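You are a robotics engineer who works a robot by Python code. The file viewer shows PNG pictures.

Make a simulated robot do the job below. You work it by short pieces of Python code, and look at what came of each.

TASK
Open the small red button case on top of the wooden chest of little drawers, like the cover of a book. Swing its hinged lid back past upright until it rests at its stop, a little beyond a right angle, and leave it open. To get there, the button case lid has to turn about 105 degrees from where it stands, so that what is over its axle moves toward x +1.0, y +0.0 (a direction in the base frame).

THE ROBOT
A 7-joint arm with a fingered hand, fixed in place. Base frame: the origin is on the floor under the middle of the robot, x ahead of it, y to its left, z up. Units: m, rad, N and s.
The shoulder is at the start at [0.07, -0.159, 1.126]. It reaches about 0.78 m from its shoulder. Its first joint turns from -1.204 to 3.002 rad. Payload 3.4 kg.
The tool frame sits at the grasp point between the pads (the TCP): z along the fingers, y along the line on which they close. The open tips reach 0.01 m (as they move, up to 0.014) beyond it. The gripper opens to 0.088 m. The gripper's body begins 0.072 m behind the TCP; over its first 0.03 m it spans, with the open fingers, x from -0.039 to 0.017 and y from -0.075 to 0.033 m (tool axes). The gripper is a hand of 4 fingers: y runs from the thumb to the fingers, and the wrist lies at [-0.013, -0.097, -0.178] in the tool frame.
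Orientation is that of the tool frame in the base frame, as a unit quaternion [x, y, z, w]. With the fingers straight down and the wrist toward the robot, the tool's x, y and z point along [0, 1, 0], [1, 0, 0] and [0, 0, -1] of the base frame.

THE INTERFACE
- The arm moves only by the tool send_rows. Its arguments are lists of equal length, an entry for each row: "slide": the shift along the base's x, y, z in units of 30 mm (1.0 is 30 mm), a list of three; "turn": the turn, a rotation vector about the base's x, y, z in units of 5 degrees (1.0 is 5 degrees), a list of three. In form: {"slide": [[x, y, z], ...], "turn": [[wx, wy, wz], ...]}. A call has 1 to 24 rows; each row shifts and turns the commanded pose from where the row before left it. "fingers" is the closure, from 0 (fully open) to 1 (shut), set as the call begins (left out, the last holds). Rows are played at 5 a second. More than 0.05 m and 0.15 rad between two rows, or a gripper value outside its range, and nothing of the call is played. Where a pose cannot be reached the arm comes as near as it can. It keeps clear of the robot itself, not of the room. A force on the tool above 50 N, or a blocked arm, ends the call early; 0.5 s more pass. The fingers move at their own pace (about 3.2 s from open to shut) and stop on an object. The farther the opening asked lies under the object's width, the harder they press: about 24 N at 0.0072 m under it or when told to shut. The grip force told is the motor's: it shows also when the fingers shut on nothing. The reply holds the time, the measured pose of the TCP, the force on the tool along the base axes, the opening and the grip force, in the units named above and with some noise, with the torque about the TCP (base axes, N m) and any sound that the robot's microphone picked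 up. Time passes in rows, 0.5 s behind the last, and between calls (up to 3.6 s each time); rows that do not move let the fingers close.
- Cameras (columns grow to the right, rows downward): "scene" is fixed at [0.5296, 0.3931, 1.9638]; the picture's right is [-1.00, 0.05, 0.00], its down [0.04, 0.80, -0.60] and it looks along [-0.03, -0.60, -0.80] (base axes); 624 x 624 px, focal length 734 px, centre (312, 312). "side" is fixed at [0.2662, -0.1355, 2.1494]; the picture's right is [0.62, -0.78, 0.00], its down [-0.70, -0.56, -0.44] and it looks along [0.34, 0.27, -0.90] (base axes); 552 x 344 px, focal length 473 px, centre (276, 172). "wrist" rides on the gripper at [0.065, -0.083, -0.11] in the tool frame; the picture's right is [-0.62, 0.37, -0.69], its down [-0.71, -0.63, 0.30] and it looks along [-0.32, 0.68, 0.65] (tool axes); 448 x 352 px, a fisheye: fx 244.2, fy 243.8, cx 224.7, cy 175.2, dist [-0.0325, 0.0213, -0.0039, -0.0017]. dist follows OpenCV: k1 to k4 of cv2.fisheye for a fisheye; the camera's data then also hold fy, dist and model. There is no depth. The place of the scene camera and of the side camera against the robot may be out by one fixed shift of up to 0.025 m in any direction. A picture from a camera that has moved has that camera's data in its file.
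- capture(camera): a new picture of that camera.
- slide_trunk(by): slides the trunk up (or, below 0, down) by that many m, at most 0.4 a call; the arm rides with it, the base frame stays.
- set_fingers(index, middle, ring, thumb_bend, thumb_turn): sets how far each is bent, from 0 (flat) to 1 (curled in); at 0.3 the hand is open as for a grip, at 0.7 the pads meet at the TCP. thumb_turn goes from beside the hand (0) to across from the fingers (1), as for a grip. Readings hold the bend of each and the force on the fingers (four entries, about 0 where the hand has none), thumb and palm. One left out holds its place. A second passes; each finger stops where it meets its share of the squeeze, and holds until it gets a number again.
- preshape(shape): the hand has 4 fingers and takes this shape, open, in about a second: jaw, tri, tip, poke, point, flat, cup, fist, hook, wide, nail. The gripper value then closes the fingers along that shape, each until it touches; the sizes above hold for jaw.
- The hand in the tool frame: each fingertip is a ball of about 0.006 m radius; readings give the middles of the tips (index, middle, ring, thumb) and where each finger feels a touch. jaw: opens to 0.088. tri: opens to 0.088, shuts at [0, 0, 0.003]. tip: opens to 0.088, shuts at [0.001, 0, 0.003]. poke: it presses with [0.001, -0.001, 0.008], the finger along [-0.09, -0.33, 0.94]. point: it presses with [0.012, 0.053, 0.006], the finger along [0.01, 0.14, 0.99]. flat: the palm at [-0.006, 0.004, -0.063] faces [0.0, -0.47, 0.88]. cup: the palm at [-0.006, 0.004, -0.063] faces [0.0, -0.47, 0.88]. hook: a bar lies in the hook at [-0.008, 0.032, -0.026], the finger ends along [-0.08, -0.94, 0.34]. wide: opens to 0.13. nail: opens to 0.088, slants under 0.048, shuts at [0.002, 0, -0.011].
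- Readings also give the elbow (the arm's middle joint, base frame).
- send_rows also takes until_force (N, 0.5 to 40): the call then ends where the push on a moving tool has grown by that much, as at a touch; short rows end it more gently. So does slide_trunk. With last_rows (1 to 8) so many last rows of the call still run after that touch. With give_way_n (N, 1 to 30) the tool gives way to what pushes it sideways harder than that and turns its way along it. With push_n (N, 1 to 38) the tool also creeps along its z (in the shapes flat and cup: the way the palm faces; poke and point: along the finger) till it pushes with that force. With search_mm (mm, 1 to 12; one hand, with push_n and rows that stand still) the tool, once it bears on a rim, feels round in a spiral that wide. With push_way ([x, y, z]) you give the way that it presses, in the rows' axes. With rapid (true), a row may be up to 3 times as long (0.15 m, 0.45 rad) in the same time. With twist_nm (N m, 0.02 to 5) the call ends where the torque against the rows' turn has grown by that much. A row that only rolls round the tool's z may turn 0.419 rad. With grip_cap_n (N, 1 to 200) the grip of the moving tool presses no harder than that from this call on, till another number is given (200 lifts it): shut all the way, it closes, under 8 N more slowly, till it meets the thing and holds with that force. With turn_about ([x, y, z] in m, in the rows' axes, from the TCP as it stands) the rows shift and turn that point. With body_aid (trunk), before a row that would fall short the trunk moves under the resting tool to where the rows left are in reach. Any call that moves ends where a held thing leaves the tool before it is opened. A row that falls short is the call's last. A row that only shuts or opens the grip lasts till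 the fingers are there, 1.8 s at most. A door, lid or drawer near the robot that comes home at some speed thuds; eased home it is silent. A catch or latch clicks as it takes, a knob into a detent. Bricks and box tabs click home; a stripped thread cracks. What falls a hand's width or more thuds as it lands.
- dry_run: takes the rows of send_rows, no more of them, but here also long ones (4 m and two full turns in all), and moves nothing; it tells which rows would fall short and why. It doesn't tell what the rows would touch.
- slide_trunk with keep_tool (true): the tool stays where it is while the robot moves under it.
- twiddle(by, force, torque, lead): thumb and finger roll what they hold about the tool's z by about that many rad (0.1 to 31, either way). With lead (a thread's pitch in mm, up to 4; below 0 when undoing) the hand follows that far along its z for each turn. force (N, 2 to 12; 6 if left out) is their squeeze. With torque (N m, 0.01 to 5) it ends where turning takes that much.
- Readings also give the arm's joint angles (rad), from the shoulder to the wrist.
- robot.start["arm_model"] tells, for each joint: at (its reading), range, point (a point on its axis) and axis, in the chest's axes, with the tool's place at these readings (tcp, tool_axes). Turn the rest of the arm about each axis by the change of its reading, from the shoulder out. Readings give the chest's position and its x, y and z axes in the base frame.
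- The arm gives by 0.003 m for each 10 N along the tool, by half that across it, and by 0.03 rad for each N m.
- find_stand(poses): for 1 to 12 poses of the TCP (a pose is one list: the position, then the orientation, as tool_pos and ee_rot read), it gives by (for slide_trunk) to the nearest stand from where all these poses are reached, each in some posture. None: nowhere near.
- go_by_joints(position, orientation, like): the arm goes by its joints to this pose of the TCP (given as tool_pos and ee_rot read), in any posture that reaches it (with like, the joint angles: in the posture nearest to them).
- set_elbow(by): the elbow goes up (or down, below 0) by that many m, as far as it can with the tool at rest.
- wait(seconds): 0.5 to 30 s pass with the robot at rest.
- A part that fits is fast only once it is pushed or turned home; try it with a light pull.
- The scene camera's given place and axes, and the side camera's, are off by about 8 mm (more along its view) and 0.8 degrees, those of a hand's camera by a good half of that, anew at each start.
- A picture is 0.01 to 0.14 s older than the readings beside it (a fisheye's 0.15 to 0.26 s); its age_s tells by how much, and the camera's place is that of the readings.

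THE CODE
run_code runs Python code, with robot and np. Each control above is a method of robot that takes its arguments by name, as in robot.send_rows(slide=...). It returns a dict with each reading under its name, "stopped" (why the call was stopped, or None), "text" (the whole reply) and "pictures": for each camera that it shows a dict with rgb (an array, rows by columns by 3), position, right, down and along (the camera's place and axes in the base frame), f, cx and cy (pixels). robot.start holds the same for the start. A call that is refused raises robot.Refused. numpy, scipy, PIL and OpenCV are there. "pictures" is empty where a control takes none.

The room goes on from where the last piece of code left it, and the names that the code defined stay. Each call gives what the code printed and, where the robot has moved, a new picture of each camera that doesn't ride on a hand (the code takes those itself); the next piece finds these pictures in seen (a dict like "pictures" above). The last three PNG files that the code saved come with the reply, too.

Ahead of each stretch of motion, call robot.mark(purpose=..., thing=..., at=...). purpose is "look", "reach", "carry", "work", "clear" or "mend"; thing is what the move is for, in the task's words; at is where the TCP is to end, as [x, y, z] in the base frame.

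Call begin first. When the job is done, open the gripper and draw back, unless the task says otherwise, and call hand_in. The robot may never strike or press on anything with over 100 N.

Request:
begin()

```text
The code runs in /workdir/runs/start0.
t: 0.0
tool_pos: [0.5434, -0.3697, 1.0407]
ee_rot: [0.707, 0.707, 0.0, 0.0]
ft_force: [0.4, 0.7, -0.6]
ft_torque: [0.0, 0.0, -0.02]
gripper_width: 0.0876
gripper_force: 0.0
shape: jaw
bend: [0.3, 0.3, 0.3, 0.3, 0.97]
finger forces: [0.0, 0.0, 0.0, 0.0, 0.1, 0.0]
fingertips: [[0.0054, 0.049, 0.0023], [-0.009, 0.0491, 0.0029], [-0.0226, 0.0504, 0.0003], [-0.0006, -0.05, 0.0008]]
joint angles: [2.67, 0.321, -0.417, 1.559, 0.508, -0.51, -0.92]
elbow: [0.2115, -0.2599, 1.3478]
trunk travel left (down, up): [-0.749, 0.091]
chest position: [0.0008, -0.0011, 1.1254]
chest axes: [[1.0, 0.0, -0.0006], [0.0, 1.0, 0.0014], [0.0006, -0.0014, 1.0]]
at 0 s; pictures: scene, side
```

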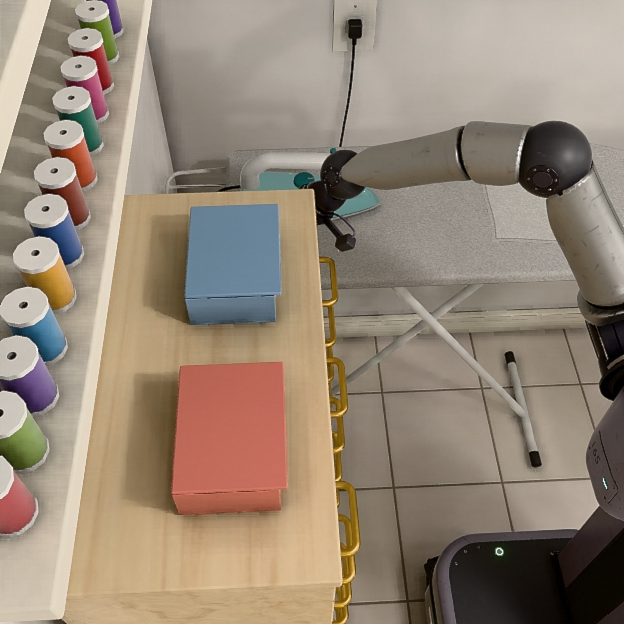

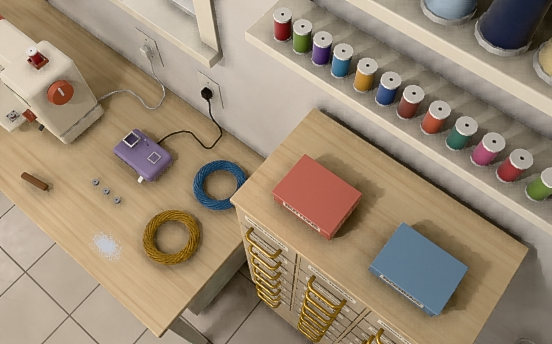

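```python
from PIL import Image
import cv2
print(robot.start.keys())
print(robot.start['arm_model'])
P=robot.start['pictures']
for k,v in P.items():
    print(k,{a:b for a,b in v.items() if a!='rgb'})
def crop(pic,box,s,name):
    im=Image.fromarray(np.array(pic['rgb'],dtype=np.uint8)).crop(box)
    im=im.resize((int(im.width*s),int(im.height*s)),Image.BICUBIC); im.save(name)
crop(P['scene'],(150,340,330,540),5,'a.png')
crop(P['side'],(250,135,390,255),7,'b.png')
w=robot.capture(camera='wrist')
W=w['pictures']['wrist']
print({a:b for a,b in W.items() if a!='rgb'})
crop(W,(0,0,448,352),2,'c.png')
```

```text
dict_keys(['stopped', 'text', 't', 'tool_pos', 'ee_rot', 'ft_force', 'ft_torque', 'gripper_width', 'gripper_force', 'shape', 'bend', 'finger forces', 'fingertips', 'joint angles', 'elbow', 'trunk travel left (down, up)', 'chest position', 'chest axes', 'pictures', 'arm_model'])
{'at': [2.67018, 0.32201, -0.41766, 1.55806, 0.50702, -0.50999, -0.91909], 'range': [[-1.15192, 2.96706], [-0.40143, 2.56563], [-2.56563, 2.56563], [0.03491, 2.51327], [-2.86234, 2.86234], [-2.00713, 2.00713], [-3.00197, 3.00197]], 'point': [[0.0694, -0.0905, 0.0004], [0.0694, -0.1572, 0.0005], [0.1055, -0.1836, 0.0715], [0.2113, -0.2564, 0.222], [0.2946, -0.3017, 0.198], [0.446, -0.3791, 0.095], [0.4791, -0.3792, 0.0511]], 'axis': [[0.0, -1.0, 0.0014], [0.8912, -0.0006, -0.4537], [0.4304, -0.3153, 0.8458], [0.4927, 0.8672, 0.0725], [0.7617, -0.3895, -0.5177], [-0.635, -0.6073, -0.4774], [0.6021, -0.0019, -0.7985]], 'slides': [False, False, False, False, False, False, False], 'tcp': [0.543, -0.3669, -0.0828], 'tool_axes': [[0.0003, 1.0, -0.0021], [1.0, -0.0003, 0.0003], [0.0003, -0.0021, -1.0]]}
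scene {'position': array([0.5296, 0.3931, 1.9638]), 'right': array([-0.9987,  0.0516,  0.    ]), 'down': array([ 0.0414,  0.8004, -0.5981]), 'along': array([-0.0309, -0.5973, -0.8015]), 'f': 733.9, 'cx': 312.0, 'cy': 312.0, 'age_s': 0.047}
wrist {'position': array([ 0.4628, -0.3056,  1.1525]), 'right': array([ 0.3694, -0.6206,  0.6916]), 'down': array([-0.6315, -0.7137, -0.303 ]), 'along': array([ 0.6817, -0.3248, -0.6556]), 'f': 244.2, 'cx': 224.7, 'cy': 175.2, 'fy': 243.8, 'dist': array([-0.0325,  0.0213, -0.0039, -0.0017]), 'model': 'fisheye', 'age_s': 0.251}
side {'position': array([ 0.2662, -0.1355,  2.1494]), 'right': array([ 0.6225, -0.7826,  0.    ]), 'down': array([-0.7033, -0.5595, -0.4386]), 'along': array([ 0.3433,  0.2731, -0.8987]), 'f': 472.6, 'cx': 276.0, 'cy': 172.0, 'age_s': 0.069}
{'position': array([ 0.4628, -0.3056,  1.1525]), 'right': array([ 0.3694, -0.6206,  0.6916]), 'down': array([-0.6315, -0.7137, -0.303 ]), 'along': array([ 0.6817, -0.3248, -0.6556]), 'f': 244.2, 'cx': 224.7, 'cy': 175.2, 'fy': 243.8, 'dist': array([-0.0325,  0.0213, -0.0039, -0.0017]), 'model': 'fisheye', 'age_s': 0.251}
at 0 s; pictures: a.png, b.png, c.png
```

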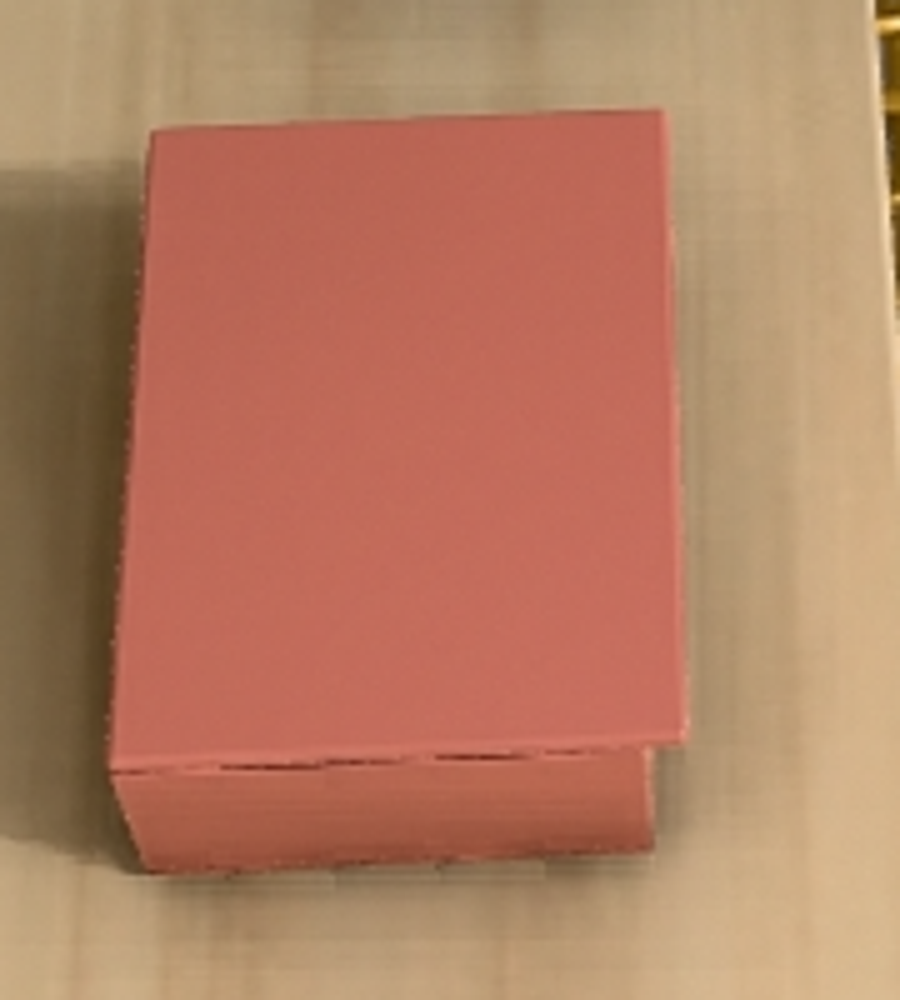

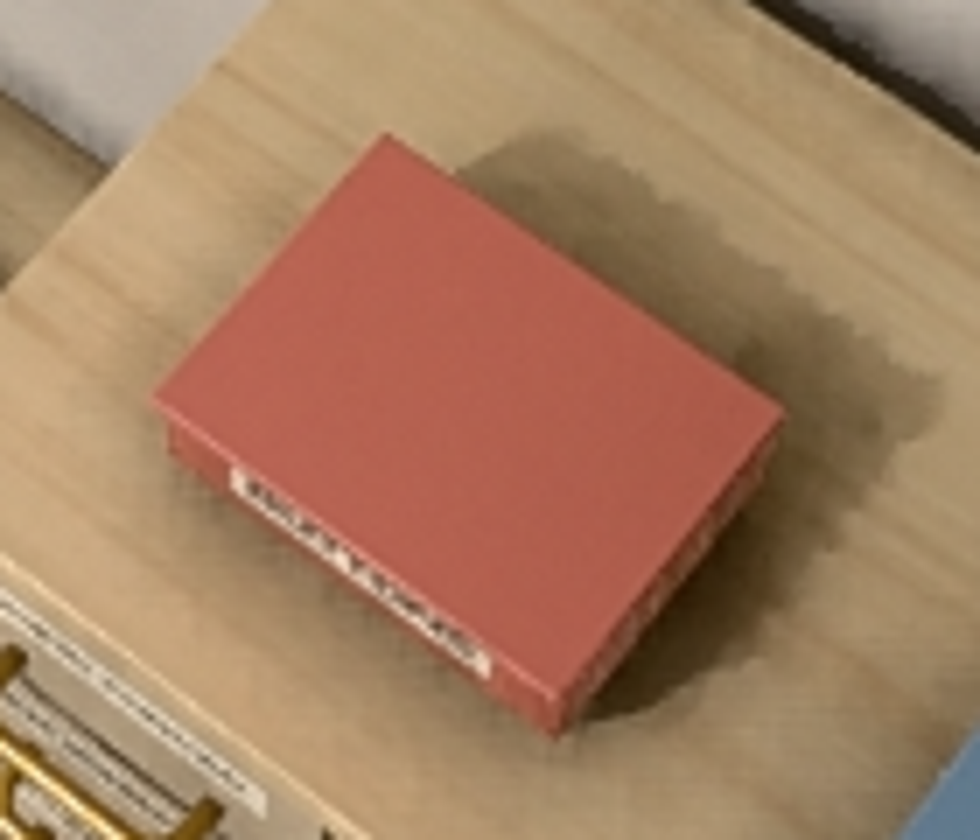

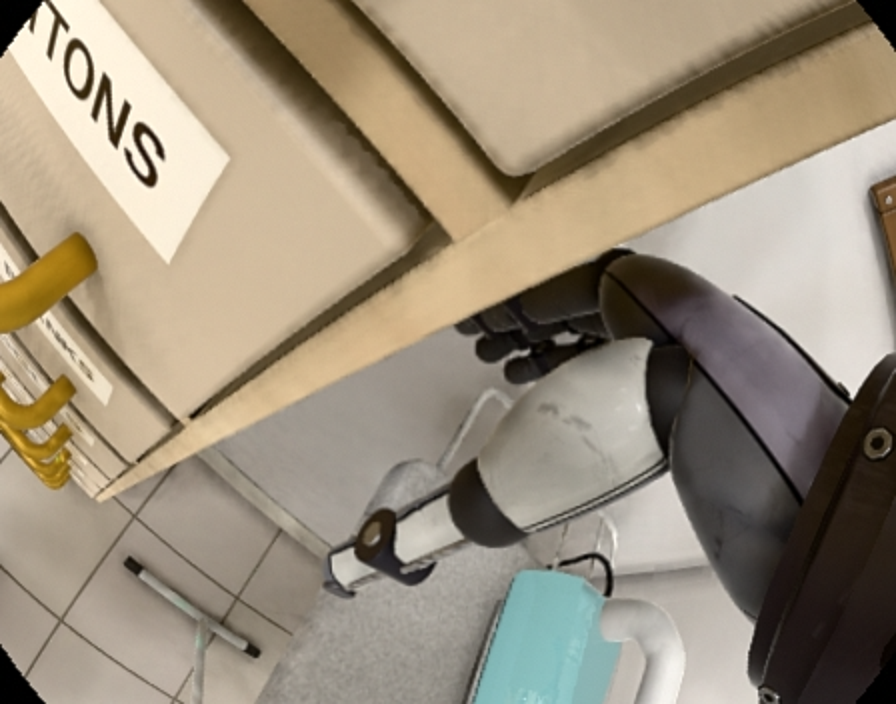

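```python
from scipy.spatial.transform import Rotation as Rot
np.set_printoptions(precision=4,suppress=True)
def ray(c,u,v):
    if c.get('model')=='fisheye':
        K=np.array([[c['f'],0,c['cx']],[0,c['fy'],c['cy']],[0,0,1]])
        x,y=cv2.fisheye.undistortPoints(np.array([[[u,v]]],float),K,np.array(c['dist']))[0,0]
    else:
        x=(u-c['cx'])/c['f'];y=(v-c['cy'])/c['f']
    d=c['along']+x*c['right']+y*c['down'];return np.array(c['position']),d/np.linalg.norm(d)
def tri(*rs):
    A=np.zeros((3,3));b=np.zeros(3)
    for o,d in rs:
        M=np.eye(3)-np.outer(d,d);A+=M;b+=M@o
    p=np.linalg.solve(A,b)
    return p,[round(float(np.linalg.norm(np.cross(p-o,d))),4) for o,d in rs]
def onpl(r,ax,val):
    o,d=r;return o+d*(val-o[ax])/d[ax]
def proj(c,p):
    q=np.array(p)-c['position'];v=np.array([q@c['right'],q@c['down'],q@c['along']])
    if c.get('model')=='fisheye':
        r=np.hypot(v[0],v[1]);th=np.arctan2(r,v[2]);k=c['dist']
        td=th*(1+k[0]*th**2+k[1]*th**4+k[2]*th**6+k[3]*th**8)
        return np.array([c['cx']+c['f']*td*v[0]/r,c['cy']+c['fy']*td*v[1]/r])
    return np.array([c['cx']+c['f']*v[0]/v[2],c['cy']+c['f']*v[1]/v[2]])
S,D=P['scene'],P['side']
sc=lambda u,v:ray(S,150+u/5,340+v/5)
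sd=lambda u,v:ray(D,250+u/7,135+v/7)
for n,a,b in [('back-y',(152,130),(786,410)),('front-y',(665,109),(555,698)),('front+y',(688,735),(151,402)),('back+y',(112,760),(386,131)),('bottom front +y',(654,850),(168,455))]:
    print(n,*tri(sc(*a),sd(*b)))
for n,a,b in [('chest front +y',(340,581),(231,200)),('chest back+y',(66,594),(316,109)),('chest back -y',(125,196),(528,248)),
  ('blue f+y',(281,293),(369,268)),('blue f-y',(278,204),(436,315)),('blue b-y',(191,207),(467,268)),('blue b+y',(185,296),(404,223)),('shelf +y front',(64,612),(246,32))]:
    print(n,*tri(ray(S,*a),ray(D,*b)))
crop(S,(260,120,420,300),5,'a.png')
crop(D,(200,0,552,344),3,'b.png')
crop(S,(0,312,400,624),2.5,'c.png')
```

```text
back-y [ 0.6524 -0.0377  1.3031] [0.005, 0.005]
front-y [ 0.5433 -0.036   1.3053] [0.0054, 0.0054]
front+y [0.5439 0.1036 1.3013] [0.0064, 0.0064]
back+y [0.6534 0.1032 1.3013] [0.0059, 0.0059]
bottom front +y [0.5522 0.1043 1.2464] [0.0063, 0.0063]
chest front +y [0.4977 0.1762 1.2415] [0.007, 0.007]
chest back+y [0.7702 0.1709 1.2488] [0.0195, 0.0195]
chest back -y [ 0.7573 -0.341   1.2722] [0.0159, 0.0159]
blue f+y [ 0.5405 -0.1299  1.3028] [0.0025, 0.0025]
blue f-y [ 0.5407 -0.2654  1.311 ] [0.0029, 0.0029]
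blue b-y [ 0.6488 -0.2683  1.3081] [0.0023, 0.0023]
blue b+y [ 0.6522 -0.1334  1.3017] [0.0045, 0.0045]
shelf +y front [0.6764 0.2666 1.5183] [0.0092, 0.0092]
at 0 s; pictures: a.png, b.png, c.png
```

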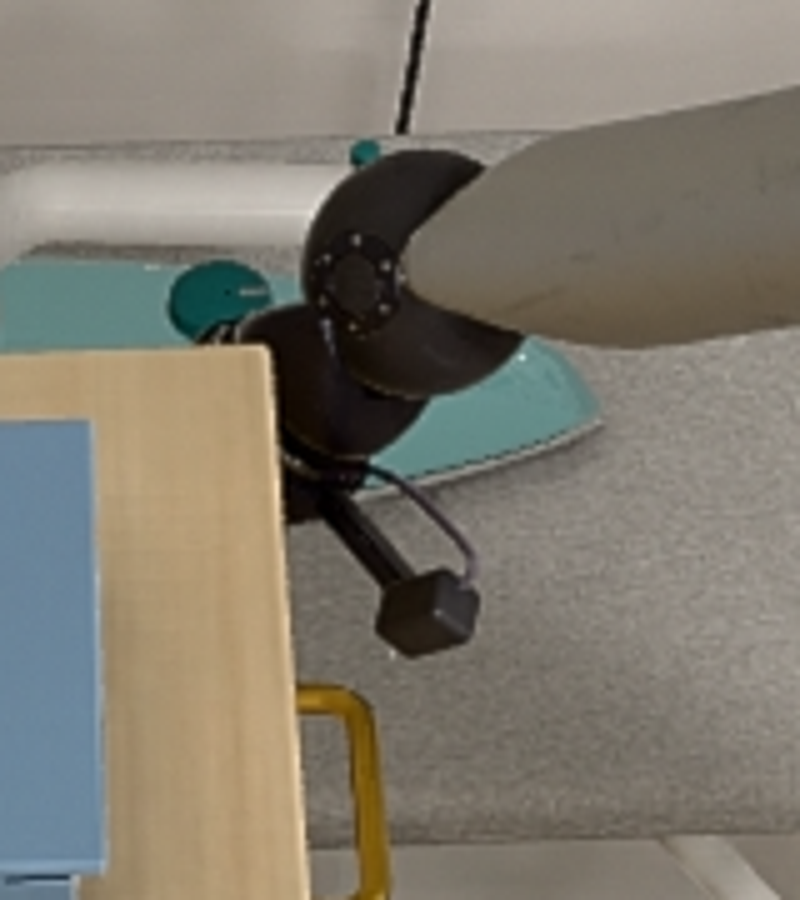

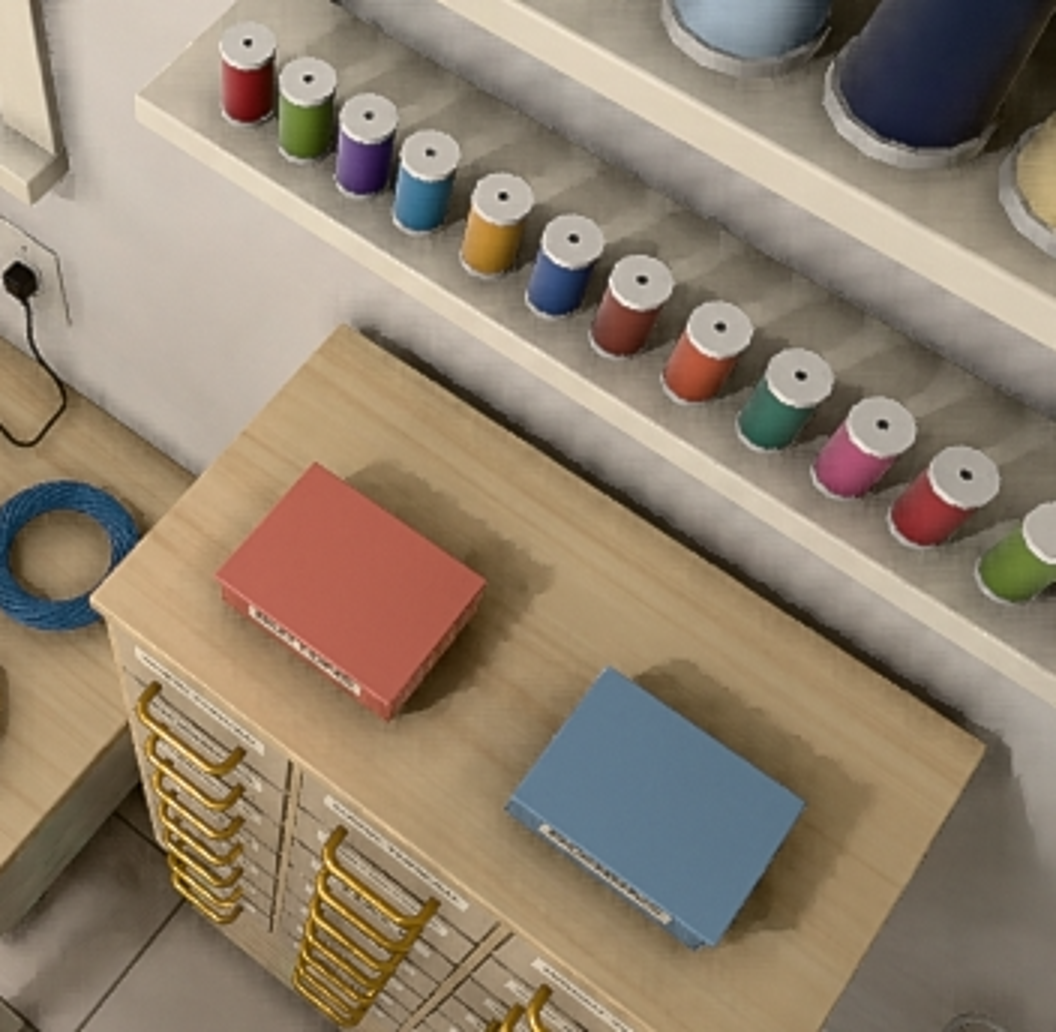

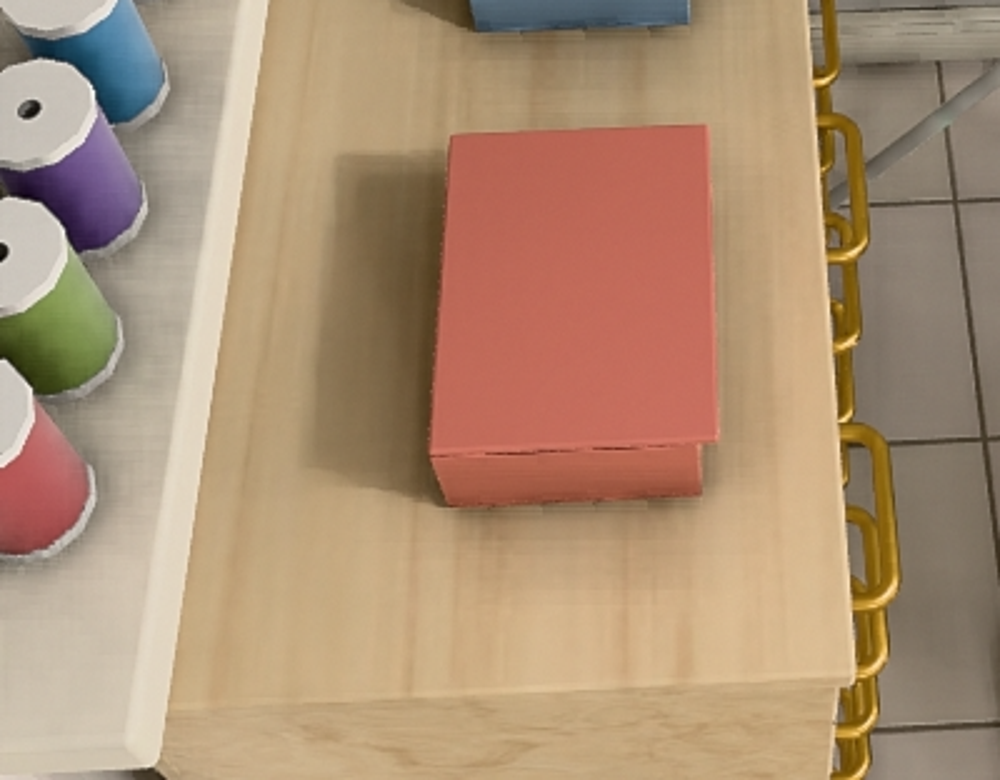

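```python
st=robot.start
R0=Rot.from_quat(st['ee_rot']);p0=np.array(st['tool_pos'])
for n,p in [('cam',W['position']),('wrist',p0+R0.apply([-0.013,-0.097,-0.178])),('elbow',st['elbow']),('shoulder',[0.07,-0.159,1.126])]:
    print(n,p,proj(S,p))
for z in (1.23,1.245,1.26): print('chest corner',onpl(ray(S,313.5,189),2,z))
# vertical front edge of chest in wrist pic
for uv in [(100,500),(456,325),(630,245),(890,125)]:
    o,d=ray(W,uv[0]/2,uv[1]/2);print(d, np.degrees(np.arctan2(d[1],d[0])))
print('handle',onpl(ray(S,333,260),2,1.19),onpl(ray(S,333,260),2,1.17))
im=np.array(S['rgb']).astype(np.uint8).copy()
im=cv2.resize(im[80:300,280:624],None,fx=3,fy=3,interpolation=cv2.INTER_CUBIC)
for p in [W['position'],p0+R0.apply([-0.013,-0.097,-0.178]),st['elbow'],np.array([0.4791,-0.3792,0.0511])+st['chest position']]:
    u=(proj(S,p)-[280,80])*3;cv2.circle(im,(int(u[0]),int(u[1])),4,(255,0,0),-1)
Image.fromarray(im).save('a.png')
def ori(yaw,pitch,roll=0):
    B=Rot.from_matrix(np.array([[0,0,1],[0,-1,0],[1,0,0]]).T)
    return Rot.from_euler('y',pitch,degrees=True)*Rot.from_euler('x',roll,degrees=True)*Rot.from_euler('z',yaw,degrees=True)*B
tipT=np.array([0.012,0.052,0.0])
for yaw,pitch,roll in [(35,10,0),(45,10,0),(35,10,15)]:
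    R=ori(yaw,pitch,roll)
    poses=[list(np.array(t)-R.apply(tipT))+list(R.as_quat()) for t in [(0.49,0.03,1.29),(0.545,0.03,1.285),(0.6,0.03,1.38),(0.67,0.03,1.39)]]
    print(yaw,pitch,roll,R.apply([0.01,0.14,0.99]),R.apply(np.array([-0.013,-0.097,-0.178])-tipT),R.apply(np.array([0.065,-0.083,-0.11])-tipT),robot.find_stand(poses=poses)['text'])
```

```text
cam [ 0.4628 -0.3056  1.1525] [333.0363 259.3298]
wrist [ 0.4464 -0.3827  1.2187] [341.7249 188.6077]
elbow [0.2115, -0.2599, 1.3478] [545.2406 174.5147]
shoulder [0.07, -0.159, 1.126] [623.1417 341.0244]
chest corner [ 0.4879 -0.3722  1.23  ]
chest corner [ 0.4887 -0.3565  1.245 ]
chest corner [ 0.4896 -0.3409  1.26  ]
[ 0.0629 -0.0238 -0.9977] -20.71770566002849
[ 0.7186 -0.2955 -0.6295] -22.35702052768353
[ 0.8856 -0.3684 -0.2827] -22.588829192648333
[ 0.8793 -0.3615  0.3101] -22.345784573981934
handle [ 0.466  -0.2721  1.19  ] [ 0.4643 -0.2892  1.17  ]
35 10 0 [ 0.8795  0.4532 -0.1449] [-0.2321  0.02    0.0155] [-0.1558  0.0475  0.0813] by: 0.0
45 10 0 [ 0.7886  0.601  -0.1289] [-0.2321 -0.0205  0.0155] [-0.1614  0.0177  0.0823] by: 0.0
35 10 15 [ 0.8998  0.4351 -0.0297] [-0.2311  0.0257  0.0215] [-0.154   0.0322  0.0916] by: 0.0
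at 0 s; pictures: scene, side, a.png
```

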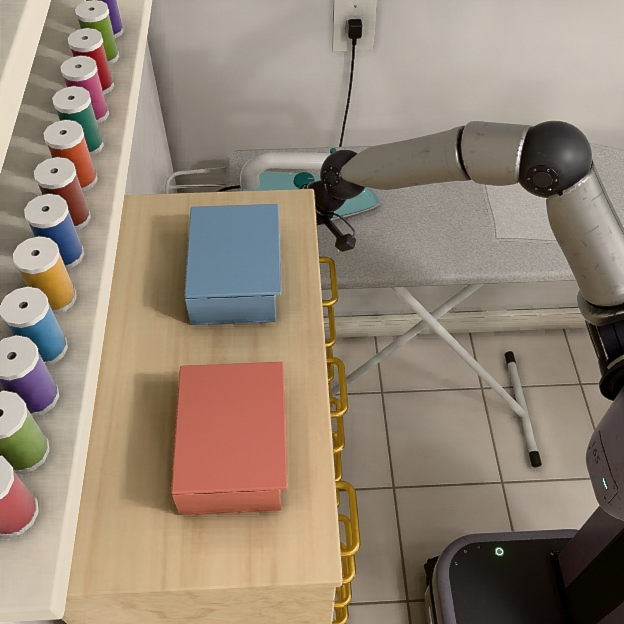

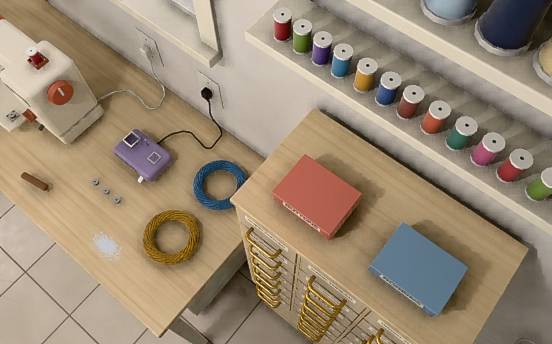

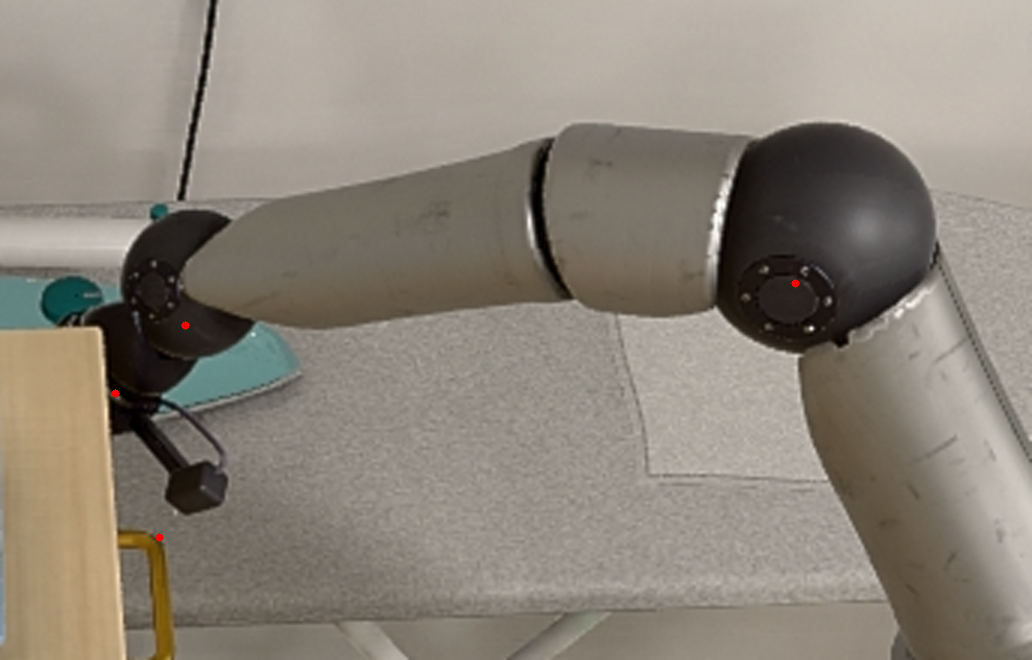

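```python
from scipy.spatial.transform import Slerp
import itertools
Rg=ori(50,12)
def rows(ps,Rs):
    sl=[list(map(float,(ps[i+1]-ps[i])/0.03)) for i in range(len(ps)-1)]
    tu=[list(map(float,np.degrees((Rs[i+1]*Rs[i].inv()).as_rotvec())/5)) for i in range(len(ps)-1)]
    return dict(slide=sl,turn=tu)
pre=np.array([0.485,0.04,1.285])-Rg.apply(tipT)
N=22
u=np.linspace(0,1,N+1);s=0.5*u+0.5*(3*u**2-2*u**3)
C=[p0,np.array([0.36,-0.40,1.10]),np.array([0.37,-0.08,1.29]),pre]
ps=[(1-t)**3*C[0]+3*(1-t)**2*t*C[1]+3*(1-t)*t*t*C[2]+t**3*C[3] for t in s]
q=np.clip((s-0.12)/0.83,0,1);q=0.5*q+0.5*(3*q*q-2*q**3)
Rs=Slerp([0,1],Rot.concatenate([R0,Rg]))(q)
hand=np.array(list(itertools.product(np.linspace(-0.039,0.023,4),np.linspace(-0.044,0.058,5),np.linspace(-0.109,0.006,5))))
def dbox(p,lo,hi): return np.linalg.norm(np.maximum(np.maximum(lo-p,p-hi),0),axis=-1)
boxes=[(np.array([0.497,-0.33,0]),np.array([0.8,0.2,1.245])),(np.array([0.47,-0.28,0]),np.array([0.8,0.17,1.2]))]
for p,R in zip(ps,Rs):
    h=p+R.apply(hand);c=p+R.apply([0.07,-0.092,-0.118]);wr=p+R.apply([-0.013,-0.097,-0.178])
    print(p,wr,[round(float(min(dbox(x,*b).min() for b in boxes)-r),3) for x,r in ((h,0),(c,0.02),(wr,0.04))])
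rw=rows(ps,Rs)
print(np.linalg.norm(rw['slide'],axis=1).max()*.03,np.radians(np.linalg.norm(rw['turn'],axis=1).max()*5))
print(robot.dry_run(**rw)['text'])
```

```text
[ 0.5434 -0.3697  1.0407] [ 0.4464 -0.3827  1.2187] [0.017, 0.007, 0.033]
[ 0.5296 -0.3714  1.0455] [ 0.4326 -0.3844  1.2235] [0.018, 0.019, 0.044]
[ 0.5139 -0.3716  1.0521] [ 0.4169 -0.3846  1.2301] [0.019, 0.033, 0.057]
[ 0.4969 -0.3694  1.0605] [ 0.3999 -0.3824  1.2385] [0.016, 0.048, 0.07]
[ 0.4796 -0.3642  1.0709] [ 0.3819 -0.3789  1.2484] [0.011, 0.064, 0.085]
[ 0.4626 -0.3552  1.0833] [ 0.3622 -0.3761  1.2587] [0.003, 0.08, 0.103]
[ 0.4467 -0.342   1.0976] [ 0.3425 -0.3708  1.2696] [0.0, 0.097, 0.122]
[ 0.4323 -0.3246  1.1136] [ 0.3232 -0.3627  1.2807] [0.005, 0.116, 0.14]
[ 0.4199 -0.3029  1.131 ] [ 0.3048 -0.3512  1.2912] [0.008, 0.135, 0.159]
[ 0.4098 -0.2774  1.1492] [ 0.2875 -0.336   1.3005] [0.0, 0.154, 0.176]
[ 0.4022 -0.2485  1.1679] [ 0.2719 -0.3167  1.308 ] [0.006, 0.172, 0.189]
[ 0.3971 -0.217   1.1865] [ 0.2582 -0.2934  1.3136] [0.012, 0.189, 0.201]
[ 0.3945 -0.1838  1.2045] [ 0.247  -0.2662  1.3172] [0.02, 0.203, 0.212]
[ 0.3942 -0.1497  1.2212] [ 0.2384 -0.2358  1.319 ] [0.027, 0.213, 0.22]
[ 0.3961 -0.1156  1.2364] [ 0.2327 -0.2032  1.3194] [0.032, 0.22, 0.226]
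[ 0.3997 -0.0825  1.2495] [ 0.2297 -0.1695  1.3188] [0.031, 0.225, 0.228]
[ 0.4047 -0.0512  1.2603] [ 0.2293 -0.1363  1.3174] [0.031, 0.227, 0.228]
[ 0.4108 -0.0222  1.2688] [ 0.2311 -0.1046  1.3155] [0.031, 0.227, 0.225]
[0.4176 0.0037 1.275 ] [ 0.2346 -0.0757  1.3133] [0.032, 0.225, 0.221]
[0.4247 0.0264 1.279 ] [ 0.2393 -0.0502  1.3109] [0.029, 0.221, 0.216]
[0.4316 0.0456 1.2811] [ 0.2446 -0.0288  1.3084] [0.023, 0.216, 0.21]
[0.438  0.0613 1.2818] [ 0.2507 -0.0127  1.3083] [0.018, 0.212, 0.205]
[0.4435 0.0734 1.2815] [ 0.2562 -0.0006  1.3081] [0.013, 0.207, 0.2]
0.03801696139076057 0.1390414172847322
every row is in reach
fingertips at the last pose, as now bent (base frame): [[0.483, 0.044, 1.28], [0.481, 0.044, 1.266], [0.476, 0.042, 1.252], [0.407, 0.107, 1.291]]
at 0 s; pictures: scene, side
```

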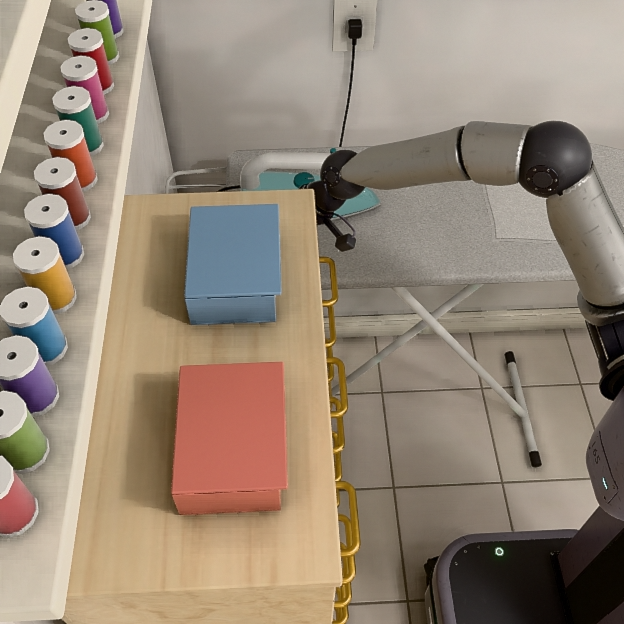

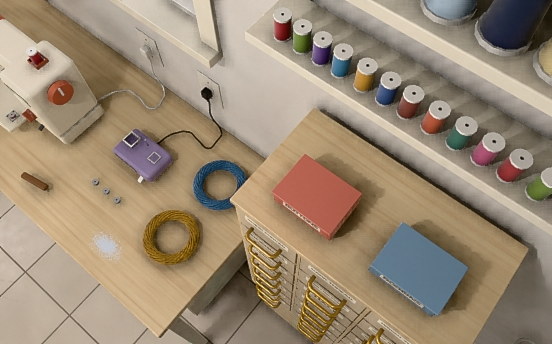

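```python
pre=np.array([0.48,0.04,1.285])-Rg.apply(tipT)
N=24
u=np.linspace(0,1,N+1);s=0.5*u+0.5*(3*u**2-2*u**3)
C=[p0,np.array([0.33,-0.47,1.13]),np.array([0.37,-0.12,1.30]),pre]
ps=[(1-t)**3*C[0]+3*(1-t)**2*t*C[1]+3*(1-t)*t*t*C[2]+t**3*C[3] for t in s]
q=np.clip((s-0.12)/0.83,0,1);q=0.5*q+0.5*(3*q*q-2*q**3)
Rs=Slerp([0,1],Rot.concatenate([R0,Rg]))(q)
for p,R in zip(ps,Rs):
    h=p+R.apply(hand);c=p+R.apply([0.07,-0.092,-0.118]);wr=p+R.apply([-0.013,-0.097,-0.178])
    print(p,wr,[round(float(min(dbox(x,*b).min() for b in boxes)-r),3) for x,r in ((h,0),(c,0.02),(wr,0.04))])
rw=rows(ps,Rs)
print(np.linalg.norm(rw['slide'],axis=1).max()*.03,np.radians(np.linalg.norm(rw['turn'],axis=1).max()*5))
print(robot.dry_run(**rw)['text'])
more=[np.array(t)-Rg.apply(tipT) for t in [(0.555,0.05,1.275),(0.56,0.05,1.32),(0.6,0.05,1.37),(0.68,0.05,1.38)]]
print(robot.dry_run(**rows(ps[::2]+more,list(Rs[::2])+[Rg]*4))['text'])
```

```text
[ 0.5434 -0.3697  1.0407] [ 0.4464 -0.3827  1.2187] [0.017, 0.007, 0.033]
[ 0.5289 -0.376   1.0471] [ 0.4319 -0.389   1.2251] [0.023, 0.022, 0.048]
[ 0.5124 -0.3817  1.0551] [ 0.4154 -0.3947  1.2331] [0.029, 0.039, 0.064]
[ 0.4949 -0.3858  1.0647] [ 0.3979 -0.3988  1.2427] [0.033, 0.056, 0.081]
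[ 0.477  -0.3874  1.076 ] [ 0.3799 -0.4004  1.254 ] [0.034, 0.073, 0.097]
[ 0.4594 -0.3857  1.0887] [ 0.3602 -0.4038  1.2651] [0.033, 0.09, 0.117]
[ 0.4428 -0.3802  1.1029] [ 0.3407 -0.4048  1.2767] [0.029, 0.107, 0.136]
[ 0.4278 -0.3703  1.1181] [ 0.3217 -0.4028  1.2883] [0.023, 0.125, 0.155]
[ 0.4146 -0.356   1.1343] [ 0.3036 -0.3975  1.2993] [0.024, 0.142, 0.172]
[ 0.4036 -0.3373  1.1511] [ 0.2868 -0.3882  1.3093] [0.032, 0.159, 0.187]
[ 0.3951 -0.3145  1.1682] [ 0.2715 -0.3747  1.3177] [0.028, 0.176, 0.201]
[ 0.3889 -0.2879  1.1851] [ 0.2579 -0.3569  1.3242] [0.02, 0.193, 0.213]
[ 0.3852 -0.2583  1.2015] [ 0.2464 -0.3346  1.3286] [0.027, 0.207, 0.224]
[ 0.3838 -0.2262  1.2171] [ 0.237  -0.3082  1.331 ] [0.035, 0.219, 0.229]
[ 0.3845 -0.1926  1.2314] [ 0.23   -0.2783  1.3317] [0.039, 0.226, 0.234]
[ 0.387  -0.1582  1.2442] [ 0.2254 -0.2457  1.3309] [0.041, 0.232, 0.237]
[ 0.391  -0.124   1.2553] [ 0.2231 -0.2114  1.329 ] [0.041, 0.235, 0.239]
[ 0.3962 -0.0906  1.2645] [ 0.2229 -0.1766  1.3264] [0.041, 0.236, 0.238]
[ 0.4022 -0.0587  1.2717] [ 0.2245 -0.1425  1.3233] [0.04, 0.235, 0.235]
[ 0.4087 -0.0291  1.277 ] [ 0.2275 -0.1102  1.3199] [0.039, 0.233, 0.231]
[ 0.4154 -0.0022  1.2805] [ 0.2315 -0.0806  1.3165] [0.037, 0.229, 0.225]
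[0.422  0.0217 1.2824] [ 0.2362 -0.0543  1.313 ] [0.033, 0.225, 0.22]
[0.4282 0.0424 1.2829] [ 0.241  -0.0317  1.3096] [0.027, 0.22, 0.214]
[0.4338 0.0596 1.2825] [ 0.2465 -0.0144  1.3091] [0.022, 0.215, 0.209]
[0.4385 0.0734 1.2815] [ 0.2512 -0.0006  1.3081] [0.017, 0.211, 0.204]
0.03676867531121262 0.12749094599074964
every row is in reach
fingertips at the last pose, as now bent (base frame): [[0.478, 0.044, 1.28], [0.476, 0.044, 1.266], [0.471, 0.042, 1.252], [0.402, 0.107, 1.291]]
every row is in reach
fingertips at the last pose, as now bent (base frame): [[0.678, 0.054, 1.375], [0.676, 0.054, 1.361], [0.671, 0.052, 1.348], [0.602, 0.117, 1.386]]
at 0 s; pictures: scene, side
```

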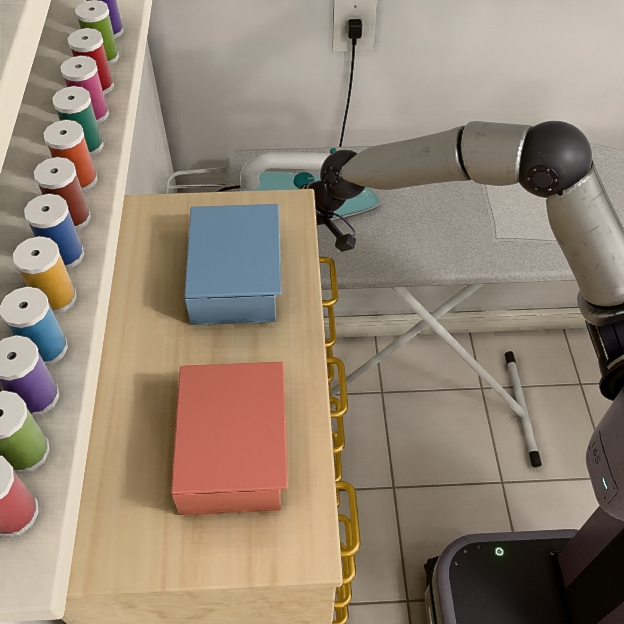

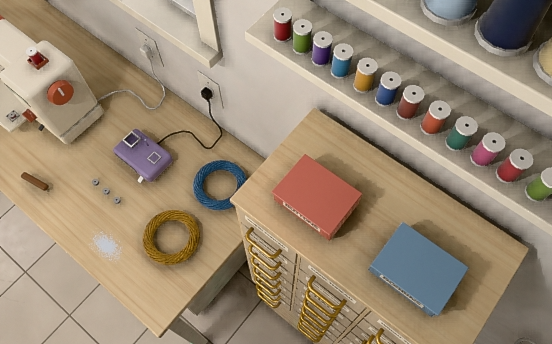

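```python
robot.mark(purpose='reach',thing='red button case lid',at=list(map(float,pre)))
r=robot.preshape(shape='point');print(r['text'])
if not r['stopped']:
    r=robot.send_rows(**rw);print(r['text'])
W1=robot.capture(camera='wrist')['pictures']['wrist']
print({a:b for a,b in W1.items() if a!='rgb'})
crop(W1,(0,0,448,352),2.5,'c.png')
```

```text
t: 1.6
tool_pos: [0.5449, -0.3688, 1.0403]
ee_rot: [0.707, 0.707, 0.0, -0.001]
ft_force: [0.5, 0.2, -0.5]
ft_torque: [0.03, -0.05, 0.03]
gripper_width: 0.0
gripper_force: 0.1
shape: point
bend: [0.26, 0.96, 0.97, 0.98, 0.61]
finger forces: [0.0, 0.1, 0.1, 0.1, 0.1, 0.1]
fingertips: [[0.0118, 0.0558, -0.0011], [-0.0086, -0.0062, -0.0429], [-0.0209, -0.0082, -0.048], [0.0163, 0.0282, -0.0232]]
joint angles: [2.67, 0.321, -0.417, 1.559, 0.508, -0.51, -0.918]
elbow: [0.2115, -0.2599, 1.3478]
trunk travel left (down, up): [-0.749, 0.091]
chest position: [0.0008, -0.0009, 1.1254]
chest axes: [[1.0, 0.0002, -0.0005], [-0.0002, 1.0, 0.0013], [0.0005, -0.0013, 1.0]]
t: 9.7
tool_pos: [0.4395, 0.074, 1.2821]
ee_rot: [0.704, 0.268, 0.569, -0.33]
ft_force: [0.8, -0.5, -0.6]
ft_torque: [-0.01, 0.03, -0.03]
gripper_width: 0.0805
gripper_force: 0.1
shape: point
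bend: [0.29, 1.0, 1.0, 0.98, 0.87]
finger forces: [0.0, 0.1, 0.0, 0.1, 0.1, 0.0]
fingertips: [[0.0125, 0.0523, -0.0005], [-0.0078, -0.0056, -0.048], [-0.0207, -0.0082, -0.0529], [0.0151, 0.0256, -0.0222]]
joint angles: [1.988, 0.546, 1.916, 2.231, -2.302, -1.614, 3.002]
elbow: [0.2966, -0.2811, 1.2388]
joints allow a turn about the tool's z of: [0.349, -0.698]
trunk travel left (down, up): [-0.749, 0.091]
chest position: [0.0005, -0.0002, 1.1259]
chest axes: [[1.0, 0.0, -0.0005], [0.0, 1.0, 0.0008], [0.0005, -0.0008, 1.0]]
{'position': array([0.3219, 0.0429, 1.3738]), 'right': array([-0.2857, -0.7698, -0.5708]), 'down': array([-0.4334,  0.635 , -0.6395]), 'along': array([ 0.8548,  0.0646, -0.515 ]), 'f': 244.2, 'cx': 224.7, 'cy': 175.2, 'fy': 243.8, 'dist': array([-0.0325,  0.0213, -0.0039, -0.0017]), 'model': 'fisheye', 'age_s': 0.238}
at 10 s; pictures: scene, side, c.png
```

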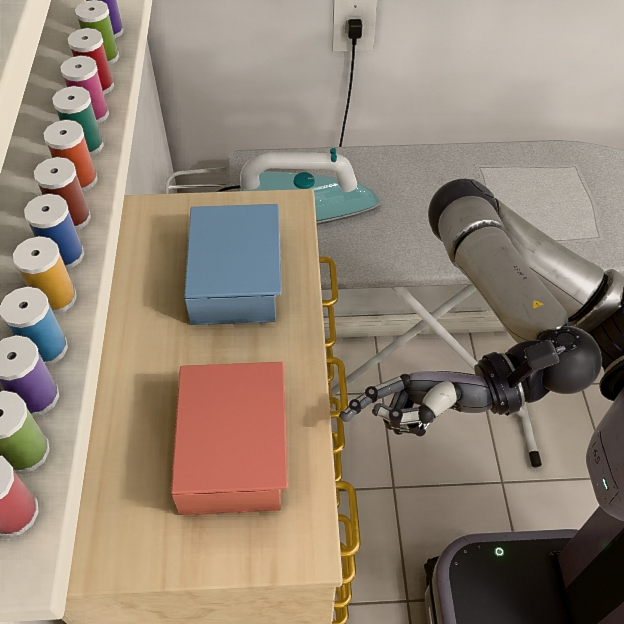

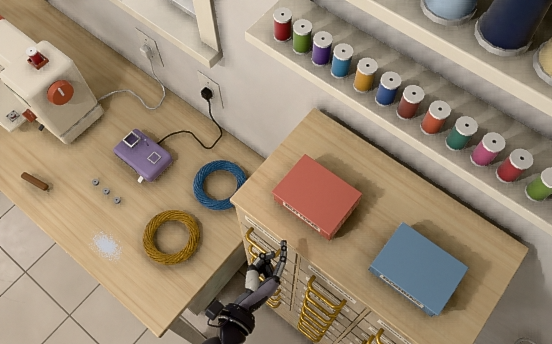

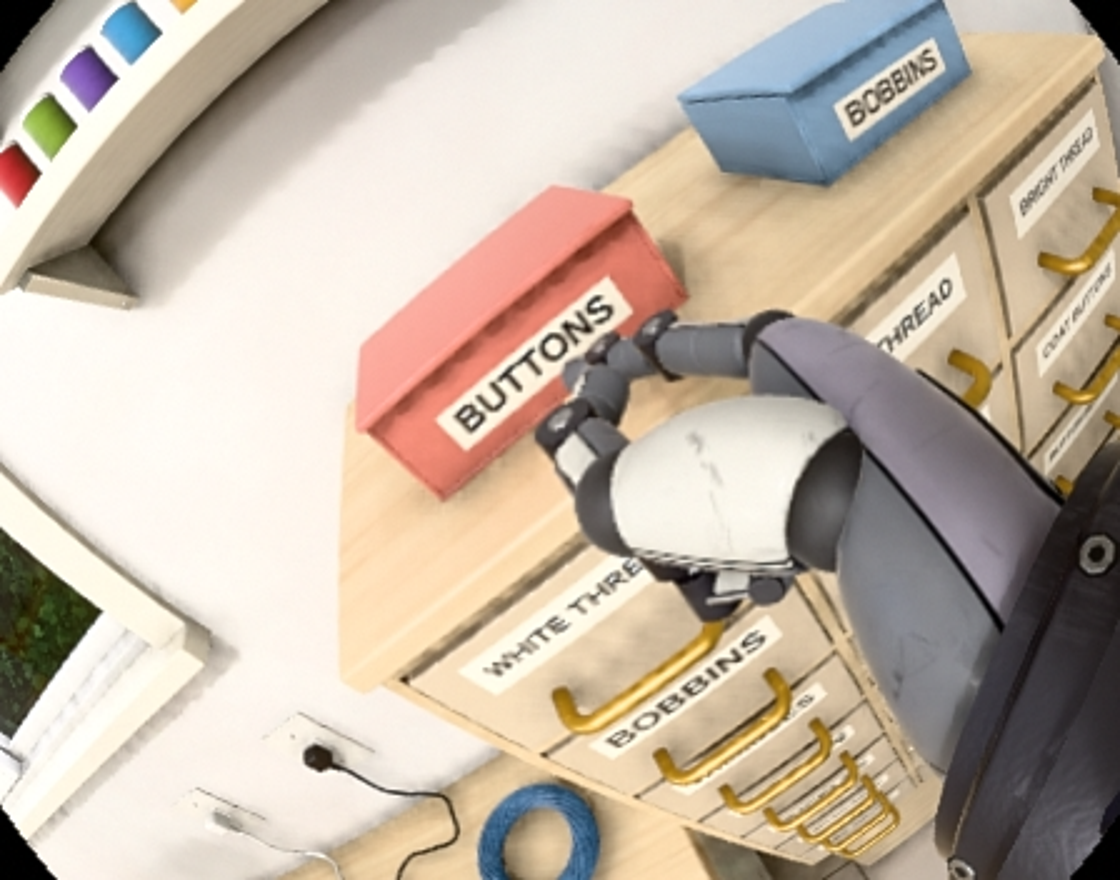

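```python
def avgcap(cam,n=4):
    L=[robot.capture(camera=cam) for _ in range(n)]
    c=dict(L[-1]['pictures'][cam])
    c['rgb']=np.mean([l['pictures'][cam]['rgb'] for l in L],axis=0)
    for k in ('position','right','down','along'): c[k]=np.mean([l['pictures'][cam][k] for l in L],axis=0)
    return c,L
S1,_=avgcap('scene');D1,_=avgcap('side');W1,L=avgcap('wrist')
print(L[-1]['text'])
r1=r
p1=np.array(r['tool_pos']);R1=Rot.from_quat(r['ee_rot']);tip1=p1+R1.apply(r['fingertips'][0])
print(tip1,proj(S1,tip1),proj(D1,tip1),proj(W1,tip1))
crop(S1,(320,360,440,450),8,'a.png')
crop(D1,(220,185,340,305),8,'b.png')
crop(W1,(125,60,295,210),6,'c.png')
```

```text
taken
[0.4812 0.0402 1.286 ] [341.2968 429.4776] [274.0446 239.994 ] [233.6196 155.6134]
at 10 s; pictures: a.png, b.png, c.png
```

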